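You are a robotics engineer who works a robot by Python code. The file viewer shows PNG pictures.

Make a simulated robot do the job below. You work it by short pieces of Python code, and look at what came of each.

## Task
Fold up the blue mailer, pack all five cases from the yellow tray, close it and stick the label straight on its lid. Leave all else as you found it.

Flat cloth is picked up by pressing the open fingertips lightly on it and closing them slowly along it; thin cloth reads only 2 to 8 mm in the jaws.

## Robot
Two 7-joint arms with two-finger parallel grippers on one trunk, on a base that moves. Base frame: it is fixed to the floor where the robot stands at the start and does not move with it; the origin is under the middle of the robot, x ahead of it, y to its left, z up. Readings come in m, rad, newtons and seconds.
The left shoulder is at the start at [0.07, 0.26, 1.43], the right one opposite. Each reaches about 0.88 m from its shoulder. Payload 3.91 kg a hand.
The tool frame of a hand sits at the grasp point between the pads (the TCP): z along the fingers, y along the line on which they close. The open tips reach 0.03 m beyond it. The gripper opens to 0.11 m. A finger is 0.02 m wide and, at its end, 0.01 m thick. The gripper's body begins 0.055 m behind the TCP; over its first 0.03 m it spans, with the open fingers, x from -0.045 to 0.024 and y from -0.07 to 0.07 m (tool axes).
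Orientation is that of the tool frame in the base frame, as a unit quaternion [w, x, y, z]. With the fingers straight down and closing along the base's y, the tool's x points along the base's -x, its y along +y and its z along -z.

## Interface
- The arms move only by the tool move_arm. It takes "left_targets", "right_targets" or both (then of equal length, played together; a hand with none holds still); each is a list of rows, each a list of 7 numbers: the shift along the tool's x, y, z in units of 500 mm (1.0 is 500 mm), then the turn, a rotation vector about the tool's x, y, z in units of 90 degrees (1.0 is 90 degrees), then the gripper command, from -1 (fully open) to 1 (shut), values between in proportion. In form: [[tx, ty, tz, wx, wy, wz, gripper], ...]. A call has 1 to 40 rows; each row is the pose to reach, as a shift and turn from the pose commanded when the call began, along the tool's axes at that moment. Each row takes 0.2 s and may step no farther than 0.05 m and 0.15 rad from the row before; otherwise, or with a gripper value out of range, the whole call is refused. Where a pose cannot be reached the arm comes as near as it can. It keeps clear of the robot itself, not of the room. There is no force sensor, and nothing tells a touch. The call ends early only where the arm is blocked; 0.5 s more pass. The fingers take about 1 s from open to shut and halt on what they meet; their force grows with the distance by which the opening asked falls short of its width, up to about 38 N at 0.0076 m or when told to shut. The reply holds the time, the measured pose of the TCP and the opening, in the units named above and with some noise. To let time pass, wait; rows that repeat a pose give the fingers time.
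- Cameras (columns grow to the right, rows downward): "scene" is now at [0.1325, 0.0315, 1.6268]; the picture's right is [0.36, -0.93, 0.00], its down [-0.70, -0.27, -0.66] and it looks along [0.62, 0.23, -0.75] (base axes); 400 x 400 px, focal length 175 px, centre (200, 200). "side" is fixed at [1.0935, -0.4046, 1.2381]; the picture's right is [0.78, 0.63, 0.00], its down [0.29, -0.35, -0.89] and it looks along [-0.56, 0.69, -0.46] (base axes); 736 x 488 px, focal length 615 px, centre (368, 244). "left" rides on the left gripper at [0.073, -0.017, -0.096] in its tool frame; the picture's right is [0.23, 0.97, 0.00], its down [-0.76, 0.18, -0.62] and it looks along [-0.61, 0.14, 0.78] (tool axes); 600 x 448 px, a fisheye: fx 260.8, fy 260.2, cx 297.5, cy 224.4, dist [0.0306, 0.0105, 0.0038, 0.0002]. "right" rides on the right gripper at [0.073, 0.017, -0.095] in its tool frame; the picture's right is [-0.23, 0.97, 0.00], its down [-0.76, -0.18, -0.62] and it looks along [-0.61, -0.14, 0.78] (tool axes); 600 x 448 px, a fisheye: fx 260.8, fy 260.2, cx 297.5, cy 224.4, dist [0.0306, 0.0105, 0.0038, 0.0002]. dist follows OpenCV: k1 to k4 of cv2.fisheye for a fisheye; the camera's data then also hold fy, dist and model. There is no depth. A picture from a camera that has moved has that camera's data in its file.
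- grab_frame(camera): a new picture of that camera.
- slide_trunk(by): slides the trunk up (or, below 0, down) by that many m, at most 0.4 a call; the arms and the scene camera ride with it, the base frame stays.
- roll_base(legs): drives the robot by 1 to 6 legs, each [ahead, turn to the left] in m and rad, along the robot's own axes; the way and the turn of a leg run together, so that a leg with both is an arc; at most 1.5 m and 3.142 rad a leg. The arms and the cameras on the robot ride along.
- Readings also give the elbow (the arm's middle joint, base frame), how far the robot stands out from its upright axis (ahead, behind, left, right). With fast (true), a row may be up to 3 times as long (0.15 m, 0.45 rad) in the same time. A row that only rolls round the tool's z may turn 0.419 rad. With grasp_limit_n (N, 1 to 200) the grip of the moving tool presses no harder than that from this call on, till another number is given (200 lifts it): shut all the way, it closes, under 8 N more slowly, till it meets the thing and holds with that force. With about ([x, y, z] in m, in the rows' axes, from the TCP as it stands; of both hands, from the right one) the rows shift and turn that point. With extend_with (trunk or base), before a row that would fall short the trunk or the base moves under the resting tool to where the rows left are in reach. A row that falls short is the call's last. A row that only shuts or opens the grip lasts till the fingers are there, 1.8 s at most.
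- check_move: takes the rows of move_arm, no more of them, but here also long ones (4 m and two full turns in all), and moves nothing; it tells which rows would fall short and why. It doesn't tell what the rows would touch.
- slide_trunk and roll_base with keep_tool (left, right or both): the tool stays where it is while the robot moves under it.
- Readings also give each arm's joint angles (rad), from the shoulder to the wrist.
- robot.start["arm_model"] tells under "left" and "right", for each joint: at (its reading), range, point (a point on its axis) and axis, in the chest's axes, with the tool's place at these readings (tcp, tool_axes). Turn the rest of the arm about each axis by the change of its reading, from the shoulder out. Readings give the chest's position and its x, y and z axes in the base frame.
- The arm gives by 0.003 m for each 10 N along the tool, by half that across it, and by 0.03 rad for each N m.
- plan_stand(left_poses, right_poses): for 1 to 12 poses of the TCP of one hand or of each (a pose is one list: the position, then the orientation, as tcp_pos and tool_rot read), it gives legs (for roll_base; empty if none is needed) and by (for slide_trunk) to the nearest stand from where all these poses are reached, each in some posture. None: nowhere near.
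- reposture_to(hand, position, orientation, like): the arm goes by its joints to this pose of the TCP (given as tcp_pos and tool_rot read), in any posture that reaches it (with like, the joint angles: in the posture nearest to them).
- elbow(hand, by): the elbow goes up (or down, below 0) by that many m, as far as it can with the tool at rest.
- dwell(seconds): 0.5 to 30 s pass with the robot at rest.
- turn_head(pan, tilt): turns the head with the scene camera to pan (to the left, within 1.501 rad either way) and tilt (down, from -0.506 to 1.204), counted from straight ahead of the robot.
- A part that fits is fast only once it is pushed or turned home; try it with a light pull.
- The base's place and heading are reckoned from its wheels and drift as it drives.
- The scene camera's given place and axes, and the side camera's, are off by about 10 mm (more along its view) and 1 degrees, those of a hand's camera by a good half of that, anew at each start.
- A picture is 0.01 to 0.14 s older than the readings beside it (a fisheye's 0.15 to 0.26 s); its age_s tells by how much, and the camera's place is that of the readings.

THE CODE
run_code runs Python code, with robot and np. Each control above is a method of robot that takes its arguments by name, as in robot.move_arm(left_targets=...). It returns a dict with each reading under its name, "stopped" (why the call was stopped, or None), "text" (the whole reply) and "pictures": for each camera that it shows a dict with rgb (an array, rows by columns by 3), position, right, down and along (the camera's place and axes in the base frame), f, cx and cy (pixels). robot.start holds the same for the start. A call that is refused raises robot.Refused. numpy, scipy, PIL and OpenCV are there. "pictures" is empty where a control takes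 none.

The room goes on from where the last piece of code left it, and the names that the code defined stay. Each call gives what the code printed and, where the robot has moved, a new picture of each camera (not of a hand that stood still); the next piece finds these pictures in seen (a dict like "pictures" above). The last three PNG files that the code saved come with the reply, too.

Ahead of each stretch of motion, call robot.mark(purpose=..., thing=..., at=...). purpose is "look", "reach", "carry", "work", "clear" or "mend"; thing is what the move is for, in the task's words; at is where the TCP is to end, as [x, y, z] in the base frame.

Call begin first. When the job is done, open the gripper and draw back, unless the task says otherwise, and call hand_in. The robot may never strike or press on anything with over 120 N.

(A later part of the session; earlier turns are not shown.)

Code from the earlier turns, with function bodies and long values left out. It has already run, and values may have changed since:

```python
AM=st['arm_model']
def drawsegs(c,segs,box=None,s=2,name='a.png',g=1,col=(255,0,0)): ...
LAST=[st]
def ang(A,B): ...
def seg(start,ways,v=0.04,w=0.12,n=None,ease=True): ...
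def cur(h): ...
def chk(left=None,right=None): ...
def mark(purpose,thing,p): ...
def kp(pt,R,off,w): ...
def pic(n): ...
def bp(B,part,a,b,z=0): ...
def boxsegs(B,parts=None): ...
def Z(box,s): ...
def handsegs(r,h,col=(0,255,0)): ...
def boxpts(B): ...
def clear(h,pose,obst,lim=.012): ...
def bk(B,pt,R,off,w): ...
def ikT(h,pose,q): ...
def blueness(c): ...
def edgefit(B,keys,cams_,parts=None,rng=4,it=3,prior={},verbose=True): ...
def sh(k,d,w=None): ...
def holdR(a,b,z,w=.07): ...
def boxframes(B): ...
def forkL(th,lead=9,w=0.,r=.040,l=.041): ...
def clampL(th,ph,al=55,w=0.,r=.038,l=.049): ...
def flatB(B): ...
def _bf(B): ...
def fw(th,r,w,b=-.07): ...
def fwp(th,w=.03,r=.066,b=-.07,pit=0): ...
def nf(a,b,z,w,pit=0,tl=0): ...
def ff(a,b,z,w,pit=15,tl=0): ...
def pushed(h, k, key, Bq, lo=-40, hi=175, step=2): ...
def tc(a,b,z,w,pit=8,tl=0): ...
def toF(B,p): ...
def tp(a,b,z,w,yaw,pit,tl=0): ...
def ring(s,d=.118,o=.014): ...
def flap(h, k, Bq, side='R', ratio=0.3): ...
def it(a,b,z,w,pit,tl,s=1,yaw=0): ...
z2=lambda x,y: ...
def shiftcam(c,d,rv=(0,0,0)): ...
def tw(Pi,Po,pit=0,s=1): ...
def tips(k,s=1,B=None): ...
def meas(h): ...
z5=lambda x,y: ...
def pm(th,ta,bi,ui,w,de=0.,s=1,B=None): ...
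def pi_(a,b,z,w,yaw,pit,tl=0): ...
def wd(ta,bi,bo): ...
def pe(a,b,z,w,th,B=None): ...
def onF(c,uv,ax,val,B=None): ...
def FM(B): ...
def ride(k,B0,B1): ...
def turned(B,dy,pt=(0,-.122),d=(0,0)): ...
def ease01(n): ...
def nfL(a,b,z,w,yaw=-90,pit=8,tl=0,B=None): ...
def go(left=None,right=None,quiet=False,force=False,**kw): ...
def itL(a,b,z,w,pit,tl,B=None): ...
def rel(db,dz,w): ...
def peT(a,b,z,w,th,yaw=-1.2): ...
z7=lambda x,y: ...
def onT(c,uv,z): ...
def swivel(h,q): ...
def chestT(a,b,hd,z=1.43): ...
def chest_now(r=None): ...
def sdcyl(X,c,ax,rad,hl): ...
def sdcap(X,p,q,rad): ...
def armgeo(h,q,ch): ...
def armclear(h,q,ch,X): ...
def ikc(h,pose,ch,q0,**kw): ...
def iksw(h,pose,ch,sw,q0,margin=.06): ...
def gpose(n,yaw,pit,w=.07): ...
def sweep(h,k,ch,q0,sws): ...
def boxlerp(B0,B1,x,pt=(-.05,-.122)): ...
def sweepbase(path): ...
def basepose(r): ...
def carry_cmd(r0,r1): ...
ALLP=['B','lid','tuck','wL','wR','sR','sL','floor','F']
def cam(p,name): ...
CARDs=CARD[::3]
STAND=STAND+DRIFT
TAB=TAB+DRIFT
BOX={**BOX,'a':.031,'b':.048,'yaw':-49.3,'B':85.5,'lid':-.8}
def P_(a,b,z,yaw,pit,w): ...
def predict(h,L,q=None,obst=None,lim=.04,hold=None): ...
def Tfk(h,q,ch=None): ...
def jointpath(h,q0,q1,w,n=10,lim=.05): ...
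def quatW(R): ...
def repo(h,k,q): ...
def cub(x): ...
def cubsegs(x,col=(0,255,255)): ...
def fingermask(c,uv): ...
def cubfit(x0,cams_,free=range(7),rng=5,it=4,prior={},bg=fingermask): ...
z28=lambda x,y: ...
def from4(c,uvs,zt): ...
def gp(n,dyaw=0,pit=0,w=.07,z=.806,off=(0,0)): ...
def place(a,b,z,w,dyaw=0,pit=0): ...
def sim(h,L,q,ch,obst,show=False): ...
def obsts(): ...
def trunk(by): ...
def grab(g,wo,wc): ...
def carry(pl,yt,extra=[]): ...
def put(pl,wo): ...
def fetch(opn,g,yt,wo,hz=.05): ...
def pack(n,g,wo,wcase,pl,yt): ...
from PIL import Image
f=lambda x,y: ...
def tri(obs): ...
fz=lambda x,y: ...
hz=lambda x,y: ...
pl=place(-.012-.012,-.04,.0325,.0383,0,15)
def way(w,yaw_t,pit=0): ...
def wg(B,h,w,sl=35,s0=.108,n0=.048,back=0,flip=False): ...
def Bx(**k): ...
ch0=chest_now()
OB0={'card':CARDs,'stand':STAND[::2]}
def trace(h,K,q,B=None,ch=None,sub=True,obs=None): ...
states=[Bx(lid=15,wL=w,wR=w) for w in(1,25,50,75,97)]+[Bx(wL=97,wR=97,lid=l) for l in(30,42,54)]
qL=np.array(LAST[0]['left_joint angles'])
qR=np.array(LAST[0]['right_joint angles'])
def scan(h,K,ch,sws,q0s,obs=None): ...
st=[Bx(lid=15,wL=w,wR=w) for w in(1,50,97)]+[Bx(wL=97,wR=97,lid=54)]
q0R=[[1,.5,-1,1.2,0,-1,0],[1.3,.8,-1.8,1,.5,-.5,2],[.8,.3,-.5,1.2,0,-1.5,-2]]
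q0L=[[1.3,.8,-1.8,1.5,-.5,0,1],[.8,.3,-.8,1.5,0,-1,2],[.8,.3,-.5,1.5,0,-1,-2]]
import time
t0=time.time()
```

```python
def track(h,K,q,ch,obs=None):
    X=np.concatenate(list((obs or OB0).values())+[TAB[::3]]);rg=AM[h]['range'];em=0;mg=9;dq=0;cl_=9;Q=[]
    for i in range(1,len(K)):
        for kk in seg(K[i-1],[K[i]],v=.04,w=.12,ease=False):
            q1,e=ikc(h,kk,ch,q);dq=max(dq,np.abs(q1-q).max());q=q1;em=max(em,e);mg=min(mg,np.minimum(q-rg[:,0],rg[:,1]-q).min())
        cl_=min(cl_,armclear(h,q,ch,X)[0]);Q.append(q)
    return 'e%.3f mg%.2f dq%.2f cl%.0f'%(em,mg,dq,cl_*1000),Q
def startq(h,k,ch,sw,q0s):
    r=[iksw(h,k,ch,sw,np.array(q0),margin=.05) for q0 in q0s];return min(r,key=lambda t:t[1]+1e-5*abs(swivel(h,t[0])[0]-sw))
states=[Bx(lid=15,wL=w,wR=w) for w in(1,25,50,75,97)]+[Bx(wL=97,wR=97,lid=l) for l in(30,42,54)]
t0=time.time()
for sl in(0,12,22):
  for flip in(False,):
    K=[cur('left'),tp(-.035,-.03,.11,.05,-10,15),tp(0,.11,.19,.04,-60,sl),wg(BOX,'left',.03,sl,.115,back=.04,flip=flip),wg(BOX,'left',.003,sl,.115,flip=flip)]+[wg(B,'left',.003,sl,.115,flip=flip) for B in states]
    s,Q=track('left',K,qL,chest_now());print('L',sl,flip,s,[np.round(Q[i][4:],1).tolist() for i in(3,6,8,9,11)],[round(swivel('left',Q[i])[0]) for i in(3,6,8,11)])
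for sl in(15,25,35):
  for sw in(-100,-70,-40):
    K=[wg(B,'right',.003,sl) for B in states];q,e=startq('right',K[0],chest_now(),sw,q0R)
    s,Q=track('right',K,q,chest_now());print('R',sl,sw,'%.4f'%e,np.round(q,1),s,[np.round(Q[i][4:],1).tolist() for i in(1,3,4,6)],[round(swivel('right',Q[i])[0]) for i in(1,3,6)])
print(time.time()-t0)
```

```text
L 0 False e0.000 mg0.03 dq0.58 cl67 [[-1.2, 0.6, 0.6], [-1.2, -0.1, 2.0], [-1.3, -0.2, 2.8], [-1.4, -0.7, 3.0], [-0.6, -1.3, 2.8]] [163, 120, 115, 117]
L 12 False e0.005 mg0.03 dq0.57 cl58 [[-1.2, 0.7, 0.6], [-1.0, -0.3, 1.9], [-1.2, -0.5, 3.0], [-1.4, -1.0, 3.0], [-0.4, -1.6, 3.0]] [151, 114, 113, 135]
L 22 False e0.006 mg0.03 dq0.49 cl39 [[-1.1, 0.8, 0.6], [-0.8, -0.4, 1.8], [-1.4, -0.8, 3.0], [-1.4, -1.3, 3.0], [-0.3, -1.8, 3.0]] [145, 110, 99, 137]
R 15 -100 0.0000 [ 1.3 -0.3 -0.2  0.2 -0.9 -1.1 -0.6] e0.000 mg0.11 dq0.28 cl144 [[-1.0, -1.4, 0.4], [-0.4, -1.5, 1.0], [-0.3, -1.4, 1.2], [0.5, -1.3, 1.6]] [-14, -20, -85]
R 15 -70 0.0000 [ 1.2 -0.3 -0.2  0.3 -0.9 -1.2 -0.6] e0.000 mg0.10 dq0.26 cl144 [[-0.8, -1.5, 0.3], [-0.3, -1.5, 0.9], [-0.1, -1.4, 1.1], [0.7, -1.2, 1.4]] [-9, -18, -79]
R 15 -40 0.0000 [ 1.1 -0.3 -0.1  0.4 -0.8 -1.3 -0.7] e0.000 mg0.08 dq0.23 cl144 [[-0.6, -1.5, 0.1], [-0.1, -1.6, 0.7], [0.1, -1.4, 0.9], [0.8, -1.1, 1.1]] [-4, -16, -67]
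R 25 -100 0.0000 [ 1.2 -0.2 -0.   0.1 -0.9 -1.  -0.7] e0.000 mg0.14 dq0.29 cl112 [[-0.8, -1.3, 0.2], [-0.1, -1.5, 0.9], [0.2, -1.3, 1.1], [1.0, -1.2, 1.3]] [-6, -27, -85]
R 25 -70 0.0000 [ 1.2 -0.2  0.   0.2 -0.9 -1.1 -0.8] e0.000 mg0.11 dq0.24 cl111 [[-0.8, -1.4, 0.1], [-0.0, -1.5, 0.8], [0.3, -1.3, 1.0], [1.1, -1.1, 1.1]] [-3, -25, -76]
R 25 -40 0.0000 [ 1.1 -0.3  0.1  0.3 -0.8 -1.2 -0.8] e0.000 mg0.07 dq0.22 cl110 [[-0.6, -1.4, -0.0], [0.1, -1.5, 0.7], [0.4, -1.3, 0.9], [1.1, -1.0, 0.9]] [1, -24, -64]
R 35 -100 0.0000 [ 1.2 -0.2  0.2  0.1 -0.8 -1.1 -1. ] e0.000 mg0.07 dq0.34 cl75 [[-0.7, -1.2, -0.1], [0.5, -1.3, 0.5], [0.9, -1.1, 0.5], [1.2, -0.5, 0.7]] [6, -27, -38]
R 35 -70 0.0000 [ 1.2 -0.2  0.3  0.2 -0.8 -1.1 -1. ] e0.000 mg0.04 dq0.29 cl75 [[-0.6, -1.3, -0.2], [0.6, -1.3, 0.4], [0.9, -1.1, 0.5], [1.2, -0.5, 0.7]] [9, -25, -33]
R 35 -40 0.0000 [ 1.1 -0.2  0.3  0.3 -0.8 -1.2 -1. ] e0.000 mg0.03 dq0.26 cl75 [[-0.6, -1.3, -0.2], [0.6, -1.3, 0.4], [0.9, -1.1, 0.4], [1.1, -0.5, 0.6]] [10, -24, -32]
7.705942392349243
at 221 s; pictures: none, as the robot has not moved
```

```python
t0=time.time()
for hd,dz in((-54,0),(-54,-.08),(-62.4,.08),(-48,-.05)):
  ch=chestT(*ch0[0][:2],hd,ch0[0][2]+dz);print('hd',hd,dz)
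  for sl,flip in((0,False),(10,False),(15,True)):
    K=[cur('left'),tp(-.035,-.03,.11,.05,-10,15),tp(0,.11,.19,.04,-60 if not flip else -120,sl if not flip else 0),wg(BOX,'left',.03,sl,.115,back=.04,flip=flip),wg(BOX,'left',.003,sl,.115,flip=flip)]+[wg(B,'left',.003,sl,.115,flip=flip) for B in states]
    s,Q=track('left',K,ikc('left',K[0],ch,qL)[0],ch);print('L',sl,flip,s,[np.round(Q[i][3:],1).tolist() for i in(3,8,9,11)],[round(swivel('left',Q[i])[0]) for i in(3,6,8,11)])
  for sl in(35,):
    K=[wg(B,'right',.003,sl) for B in states];q,e=startq('right',K[0],ch,-70,q0R)
    s,Q=track('right',K,q,ch);print('R',sl,'%.4f'%e,np.round(q,1),s,[np.round(Q[i][4:],1).tolist() for i in(1,3,4,6)],[round(swivel('right',Q[i])[0]) for i in(1,3,6)])
print(time.time()-t0)
```

```text
hd -54 0
L 0 False e0.015 mg0.03 dq0.36 cl78 [[0.4, -1.1, 0.9, 0.7], [1.4, -1.2, -0.1, 2.8], [1.7, -1.1, -0.5, 2.9], [1.9, -0.6, -1.2, 2.8]] [-169, 126, 118, 120]
L 10 False e0.006 mg0.03 dq0.40 cl75 [[0.4, -0.9, 1.0, 0.8], [1.6, -1.1, -0.3, 2.9], [1.8, -1.2, -0.8, 3.0], [1.9, -0.5, -1.4, 3.0]] [-172, 123, 119, 132]
L 15 True e0.002 mg0.03 dq0.42 cl72 [[0.4, -0.8, 1.1, -2.3], [1.7, -1.1, -0.4, -0.2], [1.9, -1.0, -0.9, -0.1], [1.9, -0.7, -1.5, 0.1]] [-174, 122, 120, 136]
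R 35 0.0000 [ 1.2  0.  -0.3  0.4 -1.3 -0.7 -0.2] e0.000 mg0.03 dq0.51 cl99 [[-1.0, -1.1, 0.6], [0.0, -1.5, 1.1], [0.4, -1.4, 1.5], [-0.1, -1.7, 2.8]] [-16, -43, -128]
hd -54 -0.08
L 0 False e0.018 mg0.03 dq0.40 cl-15 [[0.5, -1.2, 0.9, 0.6], [1.5, -1.3, 0.0, 2.8], [1.8, -1.4, -0.5, 3.0], [2.0, -1.4, -1.3, 3.0]] [-173, 125, 120, 91]
L 10 False e0.017 mg0.03 dq0.39 cl-33 [[0.5, -1.1, 1.1, 0.7], [1.7, -1.2, -0.2, 3.0], [1.9, -1.4, -0.7, 3.0], [2.0, -1.4, -1.5, 3.0]] [-178, 122, 121, 91]
L 15 True e0.020 mg0.03 dq0.51 cl75 [[0.5, -1.0, 1.1, -2.4], [1.7, -1.2, -0.3, -0.1], [2.0, -1.2, -0.7, 0.1], [2.0, -1.4, -1.3, 1.0]] [-180, 121, 122, 159]
R 35 0.0018 [ 1.3  0.2 -0.8  0.7 -1.4 -0.2  0.2] e0.000 mg0.03 dq0.29 cl102 [[-1.3, -0.9, 1.3], [-1.3, -1.7, 1.9], [-1.0, -1.6, 2.4], [-0.7, -1.8, 3.0]] [-51, -32, -116]
hd -62.4 0.08
L 0 False e0.000 mg0.06 dq0.38 cl72 [[0.6, -1.0, 0.8, 0.8], [1.5, -1.1, -0.2, 2.8], [1.7, -0.9, -0.7, 2.9], [1.8, -0.1, -1.3, 2.7]] [176, 128, 120, 135]
L 10 False e0.010 mg0.03 dq0.33 cl84 [[0.6, -0.9, 0.8, 0.8], [1.6, -1.0, -0.5, 2.8], [1.8, -0.9, -0.9, 2.9], [1.8, -0.3, -1.5, 3.0]] [163, 122, 117, 139]
L 15 True e0.002 mg0.03 dq0.39 cl74 [[0.8, -0.6, 0.8, -2.1], [1.7, -0.9, -0.6, -0.2], [1.8, -0.7, -1.0, -0.2], [1.7, -0.9, -1.5, 0.4]] [158, 129, 125, 149]
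R 35 0.0047 [ 1.1 -0.3  0.6  0.2 -0.  -1.2 -1.9] e0.000 mg0.03 dq0.32 cl80 [[-0.3, -1.1, -0.6], [0.7, -0.9, 0.0], [0.7, -0.6, 0.1], [0.8, 0.3, 0.4]] [18, 4, 21]
hd -48 -0.05
L 0 False e0.033 mg0.03 dq0.42 cl66 [[0.5, -1.1, 0.9, 0.7], [1.3, -1.3, -0.0, 2.7], [1.7, -1.2, -0.4, 2.9], [1.9, -1.0, -1.2, 2.9]] [-171, 129, 121, 109]
L 10 False e0.024 mg0.03 dq0.51 cl64 [[0.5, -0.9, 1.0, 0.8], [1.5, -1.2, -0.2, 2.8], [1.8, -1.3, -0.7, 3.0], [1.9, -0.8, -1.4, 3.0]] [-175, 123, 119, 122]
L 15 True e0.020 mg0.03 dq0.35 cl72 [[0.5, -0.8, 1.1, -2.3], [1.6, -1.2, -0.3, -0.2], [1.8, -1.1, -0.8, -0.0], [1.9, -1.0, -1.5, 0.1]] [-177, 121, 120, 129]
R 35 0.0001 [ 1.2  0.3 -0.8  0.9 -1.4 -0.2  0.3] e0.000 mg0.03 dq0.28 cl102 [[-1.3, -0.9, 1.3], [-1.3, -1.7, 2.0], [-1.1, -1.6, 2.5], [-0.6, -1.8, 3.0]] [-51, -32, -117]
7.083428382873535
at 221 s; pictures: none, as the robot has not moved
```

```python
GL=dict(sl=4,s0=.113,n0=.053);GR=dict(sl=35,s0=.108,n0=.048)
ch=chest_now()
for lid in(15,18,22):
  for back in(0,.04):
    k=wg(Bx(lid=lid),'right',.03,back=back,**GR)
    for sw in(-70,):
        q,e=startq('right',k,ch,sw,q0R+[[1.2,-.2,.3,.3,-.8,-1.1,-1]]);print(lid,back,sw,np.round(q,2),'%.4f'%e,np.round(swivel('right',q),3))
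k=wg(Bx(lid=18),'right',.03,back=.04,**GR)
for q0 in([1.1,-.1,0,.6,-.9,-1.0,-.8],[1.2,.1,-.5,.6,-1.2,-.7,-.5],[1.2,.2,-1,.6,-1.3,-.4,-.2]):
    q,e=ikc('right',k,ch,q0);print(np.round(q,2),e,swivel('right',q))
```

```text
15 0 -70 [ 1.18 -0.22  0.26  0.19 -0.81 -1.13 -0.97] 0.0000 [-70.      0.669]
15 0.04 -70 [ 1.22 -0.16  0.19  0.22 -1.08 -1.12 -0.71] 0.0000 [-70.      0.654]
18 0 -70 [ 1.16 -0.18  0.04  0.25 -1.04 -0.95 -0.71] 0.0000 [-70.      0.656]
18 0.04 -70 [ 1.2  -0.11 -0.13  0.33 -1.28 -0.82 -0.42] 0.0000 [-70.      0.639]
22 0 -70 [ 1.14 -0.08 -0.51  0.47 -1.21 -0.5  -0.28] 0.0000 [-70.      0.639]
22 0.04 -70 [ 1.17  0.04 -0.76  0.71 -1.29 -0.3   0.02] 0.0000 [-70.     0.62]
[ 1.13 -0.16  0.15  0.42 -1.25 -1.11 -0.54] 2.1815582133378218e-05 (np.float64(-38.20558571307069), np.float64(0.6388724331522553))
[ 1.25 -0.1  -0.32  0.28 -1.29 -0.64 -0.35] 3.360692550612683e-05 (np.float64(-88.84608730866493), np.float64(0.6388225881367755))
[ 1.33 -0.07 -0.86  0.31 -1.29 -0.14 -0.1 ] 9.931851833473417e-05 (np.float64(-115.46890405541072), np.float64(0.6387597592885346))
at 221 s; pictures: none, as the robot has not moved
```

```python
states=[Bx(lid=l,wL=w*95/97,wR=w) for l,w in((22,1),(18,25),(14,50),(14,75),(15,97))]+[Bx(wL=95,wR=97,lid=l) for l in(30,42,54)]
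kR=wg(states[0],'right',.03,back=.04,**GR);qg,e=ikc('right',kR,ch,[1.17,.04,-.76,.71,-1.29,-.3,.02])
KR=[cur('right')]+[(*Tfk('right',qR+(qg-qR)*t),.03) for t in(.2,.4,.6,.8)]+[kR]
qq=trace('right',KR+[wg(B,'right',.003,**GR) for B in states],qR,[states[0]]*6+states)
KL=[cur('left'),tp(-.035,-.035,.105,.056,-5,14),tp(-.01,.08,.19,.04,-50,8),tp(.07,.165,.245,.03,-85,4),wg(BOX,'left',.03,back=.035,**GL)]
qq=trace('left',KL+[wg(BOX,'left',.003,**GL)]+[wg(B,'left',.003,**GL) for B in states],qL,[BOX]*6+states)
print([np.round(toF(BOX,k[0]+k[1]@[0,0,.03]),3) for k in KL])
```

```text
0 [-0.386  0.067  0.905] e 0.0000 sw -65 d 0.36 [ 0.53  0.68 -1.45  2.23 -0.05 -1.55  1.52] j6 337 []
1 [-0.297 -0.024  0.906] e 0.0000 sw -64 d 0.45 [ 0.63  0.54 -1.29  1.93 -0.22 -1.32  1.13] j6 261 []
2 [-0.227 -0.103  0.924] e 0.0000 sw -66 d 0.52 [ 0.79  0.41 -1.17  1.62 -0.56 -1.06  0.92] j6 207 []
3 [-0.175 -0.15   0.951] e 0.0000 sw -71 d 0.57 [ 0.98  0.31 -1.15  1.31 -0.79 -0.76  0.71] j6 172 []
4 [-0.134 -0.153  0.986] e 0.0000 sw -78 d 0.61 [ 1.14  0.2  -1.14  1.03 -0.98 -0.4   0.47] j6 177 []
5 [-0.1   -0.111  1.037] e 0.0000 sw -87 d 0.62 [ 1.27  0.1  -1.14  0.8  -1.15  0.    0.22] j6 186 []
6 [-0.076 -0.104  1.005] e 0.0000 sw -97 d 0.64 [ 1.27 -0.   -1.21  0.61 -1.08  0.07  0.14] j6 153 []
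7 [-0.082 -0.087  1.002] e 0.0000 sw -69 d 0.60 [ 1.07  0.14 -1.03  1.08 -0.97 -0.32  0.63] j6 142 []
8 [-0.078 -0.065  1.002] e 0.0000 sw -58 d 0.57 [ 0.95  0.12 -0.96  1.3  -0.89 -0.7   1.03] j6 132 []
9 [-0.067 -0.039  1.   ] e 0.0000 sw -50 d 0.56 [ 0.85  0.04 -1.    1.41 -0.67 -1.1   1.27] j6 126 []
10 [-0.05  -0.02   0.998] e 0.0000 sw -51 d 0.57 [ 0.87 -0.07 -1.15  1.35 -0.38 -1.35  1.48] j6 118 []
11 [-0.068  0.001  0.971] e 0.0000 sw -81 d 0.56 [ 1.07  0.01 -1.8   1.46  0.06 -1.32  1.74] j6 117 []
12 [-0.079  0.013  0.945] e 0.0000 sw -106 d 0.57 [ 1.19 -0.13 -2.31  1.39  0.37 -1.41  1.97] j6 117 []
13 [-0.086  0.021  0.916] e 0.0043 sw -132 d 0.60 [ 1.2  -0.35 -2.54  1.21 -0.43 -1.54  2.97] j5 87 []
0 [-0.02   0.046  0.865] e 0.0000 sw 108 d 0.56 [ 1.21  0.28 -1.74  1.32 -1.12 -0.52  2.78] el 89 []
1 [-0.024  0.057  0.937] e 0.0000 sw 107 d 0.51 [ 1.33  0.33 -1.7   1.52 -1.31 -0.46  2.88] el 131 []
2 [0.082 0.111 1.023] e 0.0000 sw 112 d 0.48 [ 1.54  0.61 -1.73  1.66 -1.36 -0.17  1.97] j6 129 []
3 [0.2   0.104 1.078] e 0.0000 sw 121 d 0.56 [ 1.7   0.64 -1.86  1.25 -1.35  0.11  0.93] j6 126 []
4 [0.227 0.081 1.057] e 0.0001 sw 160 d 0.62 [ 1.67  0.37 -2.23  0.64 -1.29  0.65  0.55] j6 119 []
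5 [0.223 0.082 1.022] e 0.0000 sw 159 d 0.63 [ 1.6   0.37 -2.2   0.64 -1.24  0.61  0.58] j6 87 []
6 [0.187 0.125 1.015] e 0.0000 sw 121 d 0.50 [ 1.66  0.81 -2.01  1.63 -0.98 -0.19  1.03] j6 78 []
7 [0.175 0.13  1.013] e 0.0000 sw 119 d 0.50 [ 1.62  0.8  -1.94  1.63 -1.05 -0.18  1.46] j6 74 []
8 [0.159 0.128 1.014] e 0.0000 sw 117 d 0.50 [ 1.59  0.77 -1.88  1.62 -1.13 -0.17  1.92] j6 71 []
9 [0.136 0.123 1.012] e 0.0000 sw 115 d 0.49 [ 1.56  0.73 -1.83  1.66 -1.2  -0.24  2.42] j6 72 ['box:motor 14']
10 [0.118 0.113 1.01 ] e 0.0000 sw 114 d 0.49 [ 1.53  0.68 -1.78  1.67 -1.25 -0.29  2.86] j6 73 ['box:motor 12']
11 [0.097 0.136 0.985] e 0.0001 sw 102 d 0.43 [ 1.25  0.74 -1.53  1.91 -1.36 -0.78  2.97] j6 75 ['box:motor 12']
12 [0.085 0.151 0.959] e 0.0000 sw 100 d 0.41 [ 1.07  0.76 -1.5   2.   -1.25 -1.15  2.93] el 68 ['box:motor 12']
13 [0.076 0.162 0.931] e 0.0001 sw 130 d 0.42 [ 1.4   0.59 -2.33  2.01 -0.58 -1.39  2.97] j5 55 ['box:motor 12']
[array([-0.023, -0.039,  0.032]), array([-0.035, -0.035,  0.105]), array([-0.01,  0.08,  0.19]), array([0.07 , 0.165, 0.245]), array([0.1  , 0.169, 0.224])]
at 221 s; pictures: none, as the robot has not moved
```

```python
opts={}
for sw in(-30,-45,-60):
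    qg,e=iksw('right',kR,ch,sw,np.array([1.1,-.05,-.2,.75,-1.3,-.8,-.3]),margin=.05)
    KR=[cur('right')]+[(*Tfk('right',qR+(qg-qR)*t),.03) for t in(.2,.4,.6,.8)]+[kR];opts[sw]=KR
    K=KR+[wg(B,'right',.003,**GR) for B in states]
    s,Q=track('right',K,qR,ch);print(sw,np.round(qg,2),'%.4f'%e,s,[round(swivel('right',q)[0]) for q in Q],np.round(Q[4],1),np.round(Q[-1],1))
    chk(right=K[1:])
K=KL+[wg(BOX,'left',.003,**GL)]+[wg(B,'left',.003,**GL) for B in states]
_=chk(left=K[1:])
```

```text
-30 [ 1.05 -0.13  0.03  0.61 -1.38 -1.   -0.38] 0.0000 e0.000 mg0.10 dq0.24 cl79 [-61, -50, -43, -45, -55, -69, -30, -19, -26, -39, -65, -82, -85] [ 1.1 -0.  -0.4  0.6 -1.4 -0.6 -0.2] [ 0.9 -0.2 -2.4  1.   1.2 -1.2  1.2]
check: right hand would fall short: row 10, 11, 12, 13 (row 10: the arm would meet the other arm; short by 0.019 m and 0.279 rad; another posture of the arm reaches the last pose; with extend_with the robot looks for a place from which the rows are in reach)
-45 [ 1.09 -0.07 -0.22  0.61 -1.38 -0.77 -0.26] 0.0000 e0.000 mg0.03 dq0.30 cl80 [-62, -55, -55, -60, -69, -85, -47, -35, -34, -44, -72, -96, -96] [ 1.2  0.  -0.7  0.7 -1.3 -0.3 -0. ] [ 0.9 -0.2 -2.5  1.   1.2 -1.3  1.4]
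check: right hand would fall short: row 10, 11, 12, 13 (row 10: the arm would meet the other arm; short by 0.019 m and 0.279 rad; another posture of the arm reaches the last pose; with extend_with the robot looks for a place from which the rows are in reach)
-60 [ 1.14 -0.01 -0.51  0.64 -1.35 -0.51 -0.12] 0.0000 e0.000 mg0.03 dq0.56 cl80 [-63, -62, -66, -72, -80, -93, -60, -49, -43, -48, -78, -103, -96] [ 1.2  0.1 -1.   0.7 -1.2 -0.1  0.1] [ 0.9 -0.2 -2.5  1.   1.2 -1.3  1.4]
check: right hand would fall short: row 10, 11, 12, 13 (row 10: the arm would meet the other arm; short by 0.019 m and 0.279 rad; another posture of the arm reaches the last pose; with extend_with the robot looks for a place from which the rows are in reach)
check: every row is in reach
at 221 s; pictures: scene, side
```

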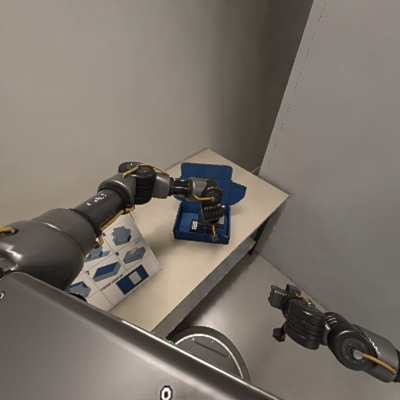

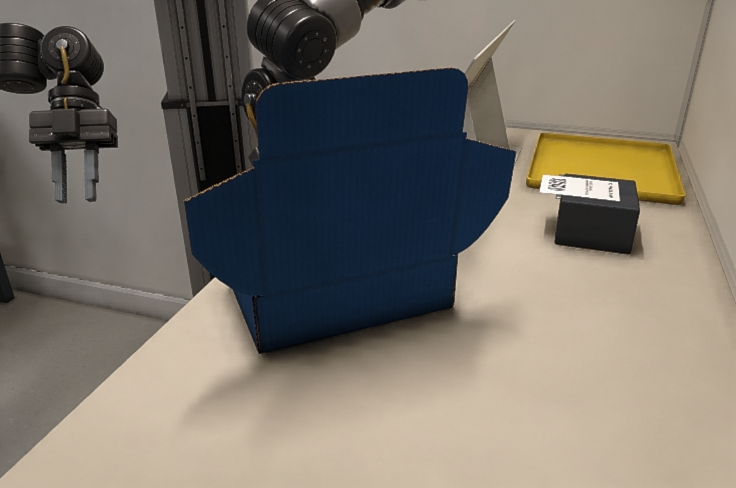

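```python
KLs=KL[1:]+[wg(BOX,'left',.003,**GL)]+[wg(B,'left',.003,**GL) for B in states]
KRs=opts[-30][1:]+[wg(B,'right',.003,**GR) for B in states]
print(len(KLs),len(KRs));_=chk(left=KLs,right=KRs)
for w in(85,90,93,97): print(w,np.round(iksw('right',wg(Bx(lid=54,wR=w),'right',.003,**GR),ch,-35,np.array([.5,-.1,-1.4,1.1,1.1,-.4,.6]))[0],2))
```

```text
13 13
check: every row is in reach
85 [ 0.48 -0.02 -1.49  1.16  0.99 -0.37  0.46]
90 [ 0.5  -0.07 -1.54  1.1   1.07 -0.42  0.55]
93 [ 0.51 -0.1  -1.58  1.06  1.11 -0.45  0.61]
97 [ 0.53 -0.14 -1.62  1.    1.16 -0.5   0.68]
at 221 s; pictures: scene, side
```

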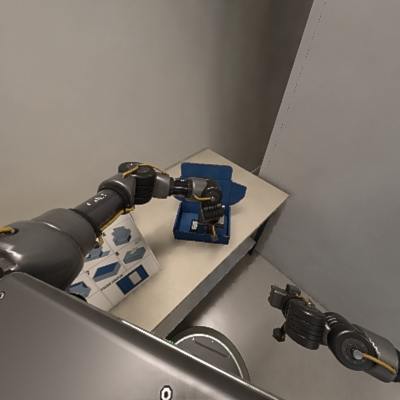

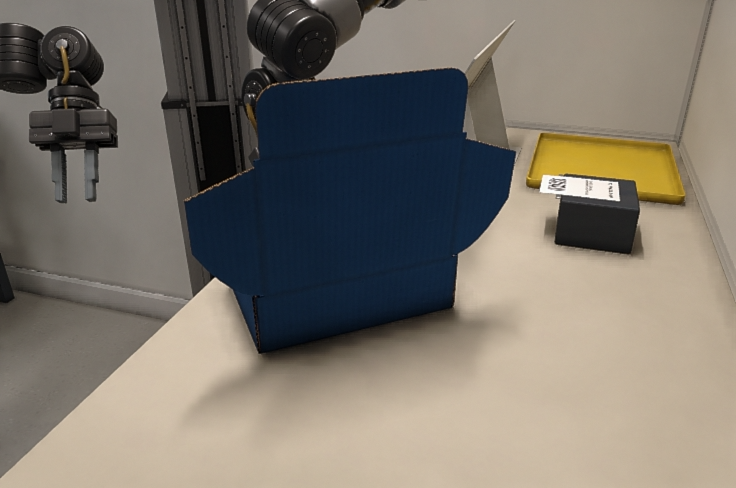

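```python
OBS=obsts()
o=[(pl[0],pl[1],.056)]*2
L=o+seg(o[-1],KL[1:],v=.049,w=.14)
KR=opts[-30][:-1]+[wg(states[0],'right',.03,back=.05,**GR)]
R_=[cur('right')]*3+seg(cur('right'),KR[1:],n=len(L)-3)
print(len(L),max(ang(R_[i][1],R_[i+1][1]) for i in range(len(R_)-1)),max(np.linalg.norm(R_[i][0]-R_[i+1][0]) for i in range(len(R_)-1)))
sim('left',L,qL,ch,OBS);sim('right',R_,qR,ch,OBS)
```

```text
16 0.1902590137819858 0.06342008721117662
arm (np.float64(0.089), 'el', [-0.02, 0.05, 0.86]) err 0.0001 qmargin 0.09 sw 161 [ 1.7  0.4 -2.2  0.6 -1.3  0.6  0.5] ['box:f+ 20', 'box:f- 19']
arm (np.float64(0.208), 'j6', [-0.11, -0.11, 1.04]) err 0.0000 qmargin 0.09 sw -60 [ 1.1  0.  -0.5  0.7 -1.4 -0.5 -0.1] []
at 221 s; pictures: none, as the robot has not moved
```

```python
R_=seg(cur('right'),KR[1:],v=.049,w=.145);n=max(len(R_),16)
R_=seg(cur('right'),KR[1:],n=n);L=o+seg(o[-1],KL[1:],n=n-2);print(n)
mark('reach','lid wings of the mailer',L[-1][0])
r=go(L,R_)
cl=pic('left');cr=pic('right');cs=pic('side');cc=pic('scene')
B1=edgefit(BOX,['a','b','yaw','lid','tuck','wL','wR'],[cs],parts=ALLP,rng=5,prior={'tuck':3,'wL':3,'wR':3})
drawsegs(cl,boxsegs(BOX,['lid','tuck','wL','B','sL']),s=2.2,name='a.png',g=1.3)
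drawsegs(cr,boxsegs(BOX,['lid','tuck','wR','B','sR','F']),s=2.2,name='b.png',g=1.3)
Image.fromarray(cc['rgb']).crop((140,130,290,270)).resize((1050,980),Image.LANCZOS).save('c.png')
```

```text
17
t 226.3 stopped None chest z 1.3472
  left [0.2265 0.0807 1.0559] off mm [-1.  -0.2 -0.7] deg [ 0.   0.1 -0.3] w 0.0301 q [ 1.68  0.38 -2.26  0.68 -1.26  0.66  0.59] el [0.12 0.28 1.36]
  right [-0.1085 -0.1148  1.0425] off mm [-2.2 -2.4 -1.8] deg [-0.1  0.4 -1.1] w 0.0297 q [ 1.1  -0.02 -0.37  0.67 -1.4  -0.64 -0.13] el [-0.44 -0.    1.2 ]
{'a': 0.0309, 'b': 0.0471, 'yaw': -49.7446, 'lid': -1.1386, 'tuck': 0.0767, 'wL': 0.9039, 'wR': 2.0657} n 271 med 0.34
at 226 s; pictures: scene, right, left, side, a.png, b.png, c.png
```

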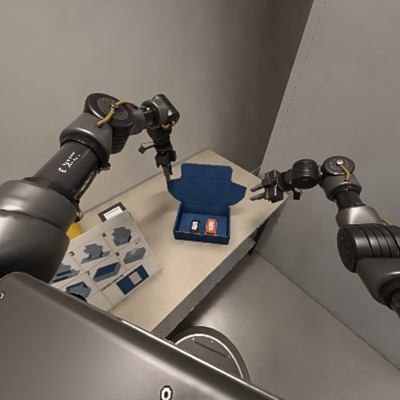

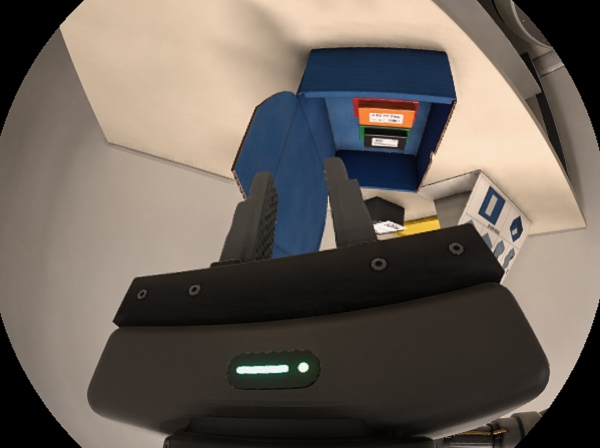

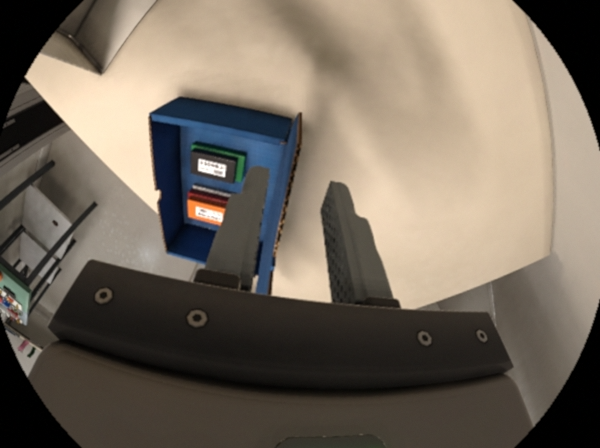

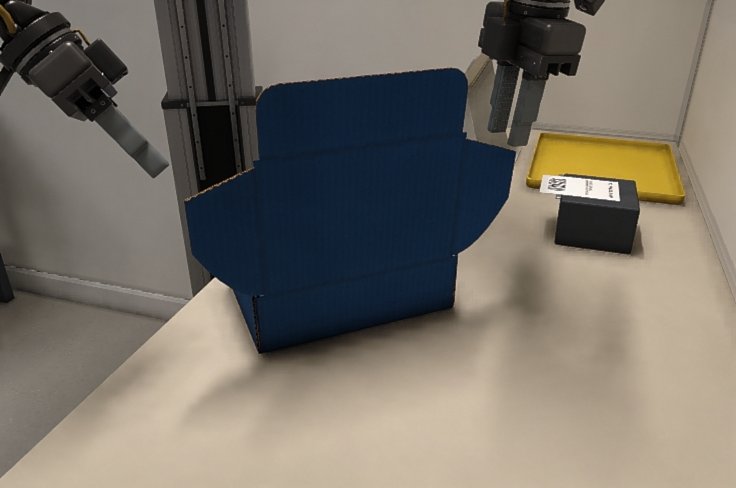

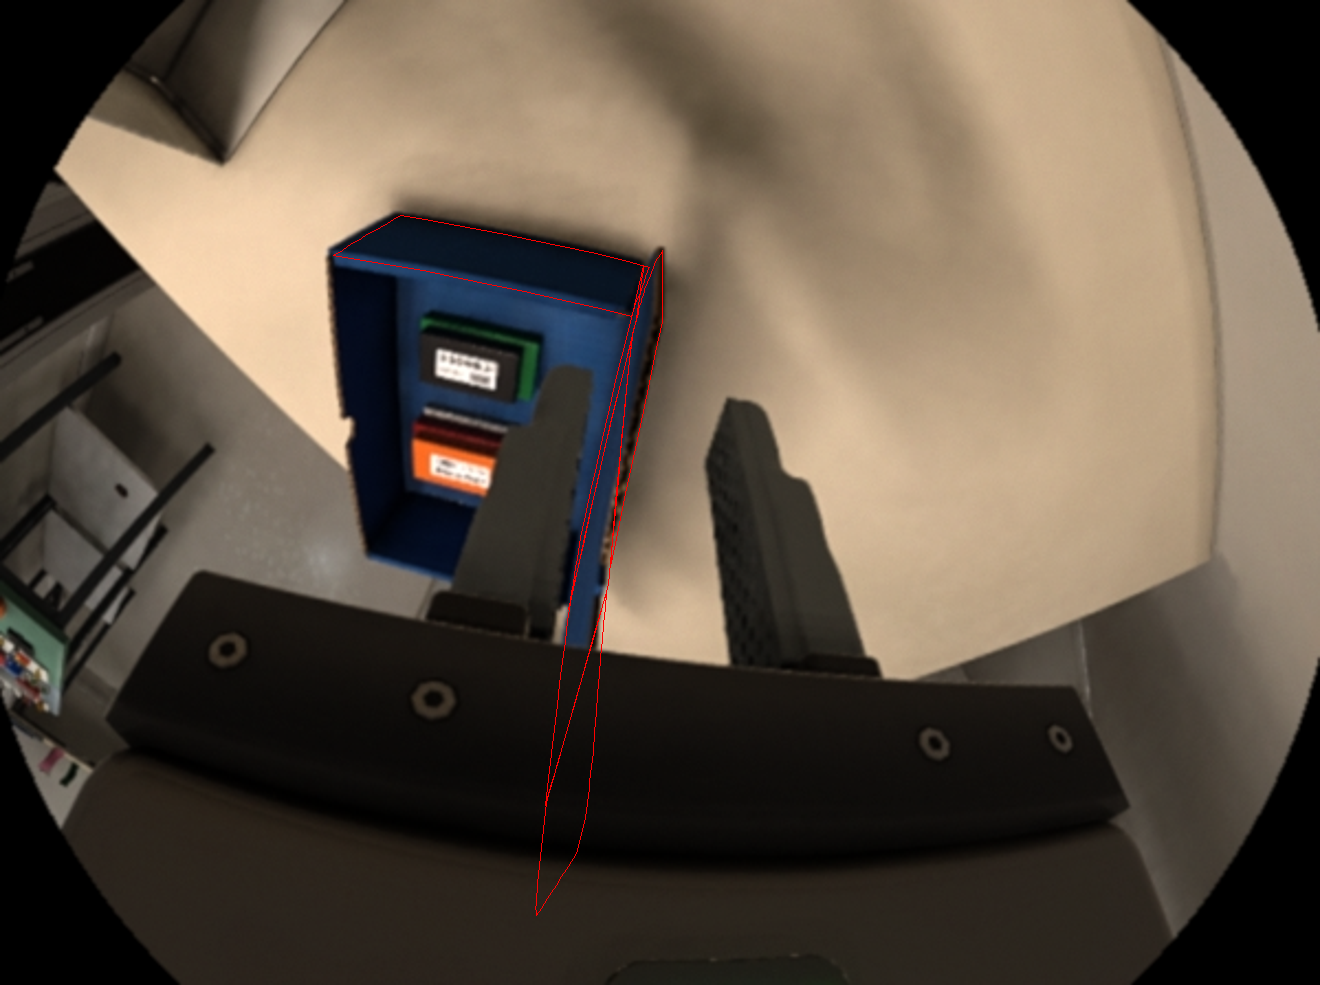

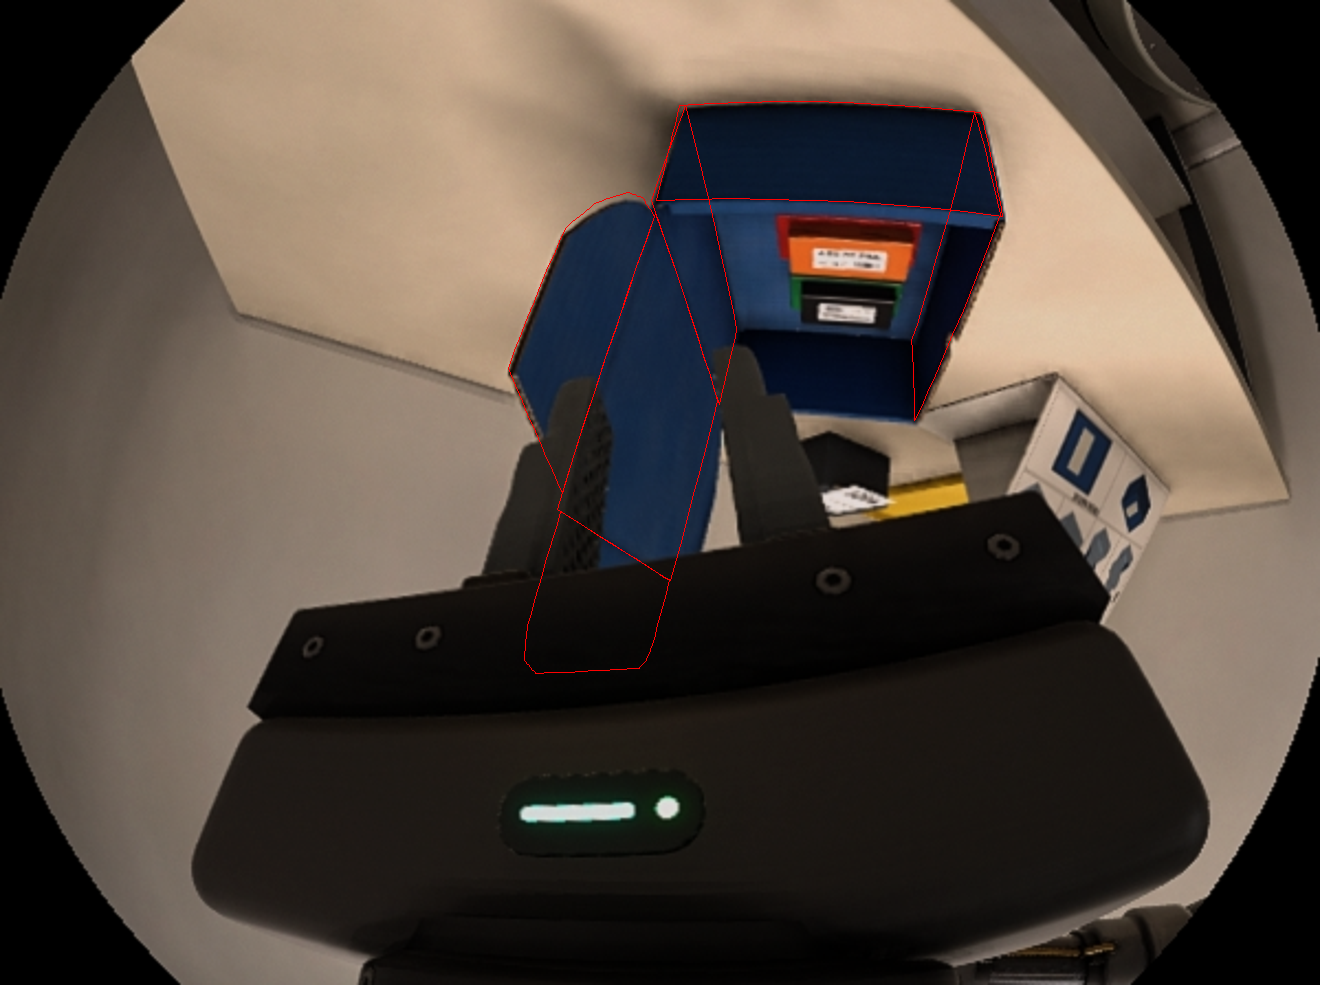

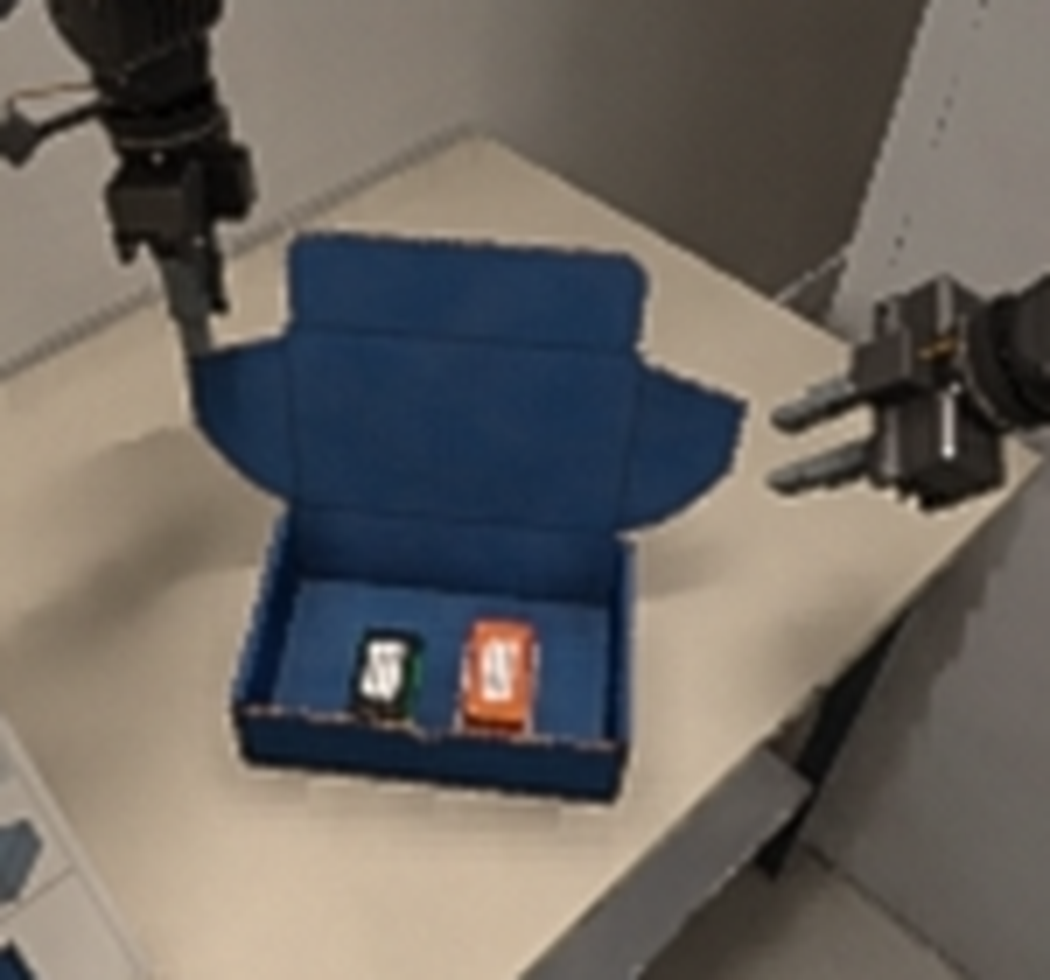

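```python
cl0,cr0=cl,cr
BL=edgefit(BOX,['a','b','yaw','z','lid'],[cl],parts=ALLP,rng=5,prior={'z':.001,'lid':1})
BR=edgefit(BOX,['a','b','yaw','z','lid'],[cr],parts=ALLP,rng=5,prior={'z':.001,'lid':1})
BB=edgefit(BOX,['a','b','yaw','z','lid','B'],[cr,cl,cs],parts=ALLP,rng=5,prior={'z':.001,'lid':1})
for nm,B in(('L',BL),('R',BR),('all',BB),('side',B1)): print(nm,[np.round(toF(BOX,bp(B,'lid',.12,s*.114))-toF(BOX,bp(BOX,'lid',.12,s*.114)),4) for s in(1,-1)])
# finger mid-plane as seen by the side camera
drawsegs(cs,handsegs('left',meas('left'))+handsegs('right',meas('right')),box=(60,20,600,260),s=2.6,name='a.png',g=1.3)
```

```text
{'a': 0.0394, 'b': 0.0454, 'yaw': -49.9517, 'z': 0.8165, 'lid': 3.194} n 196 med 1.17
{'a': 0.0325, 'b': 0.0522, 'yaw': -49.2701, 'z': 0.8025, 'lid': -1.4205} n 240 med 0.39
{'a': 0.0312, 'b': 0.049, 'yaw': -49.8933, 'z': 0.8026, 'lid': -2.0346, 'B': 86.421} n 668 med 0.89
L [array([0.0002, 0.0048, 0.0136]), array([-0.0016,  0.0048,  0.0136])]
R [array([-0.0012,  0.005 , -0.0008]), array([-0.0002,  0.005 , -0.0008])]
all [array([-0.0002,  0.0009, -0.0005]), array([-0.0018,  0.0009, -0.0005])]
side [array([ 0.002 , -0.0004, -0.    ]), array([ 0.0011, -0.0004, -0.    ])]
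Traceback (most recent call last):
  File "code149", line 7, in <module>
    drawsegs(cs,handsegs('left',meas('left'))+handsegs('right',meas('right')),box=(60,20,600,260),s=2.6,name='a.png',g=1.3)
                ~~~~~~~~^^^^^^^^^^^^^^^^^^^^^
  File "code14", line 17, in handsegs
    w=r[h+'_gripper_width']/2;o=[]
        ~^~~~~~~~~~~~~~~~~
TypeError: can only concatenate tuple (not "str") to tuple
at 226 s; pictures: none, as the robot has not moved
```

```python
drawsegs(cs,handsegs(LAST[0],'left')+handsegs(LAST[0],'right')+boxsegs(BOX,['wL','wR']),box=(60,20,600,300),s=2.7,name='a.png',g=1.3)
BL=edgefit(BOX,['a','b','yaw'],[cl],parts=['sL','F','floor'],rng=5)
print([np.round(toF(BOX,bp(BL,'lid',.12,s*.114))-toF(BOX,bp(BOX,'lid',.12,s*.114)),4) for s in(1,-1)])
drawsegs(cl,boxsegs(BOX,['wL','sL','iL','iR','sR','F']),box=(130,80,330,300),s=5,name='b.png',g=1.5)
drawsegs(cr,boxsegs(BOX,['wR','sR','iR','iL','F']),box=(220,30,480,230),s=5,name='c.png',g=1.5)
```

```text
{'a': 0.0293, 'b': 0.0494, 'yaw': -48.6449} n 134 med 0.37
[array([-0.0033,  0.0018,  0.    ]), array([0.0001, 0.0018, 0.    ])]
at 226 s; pictures: a.png, b.png, c.png
```

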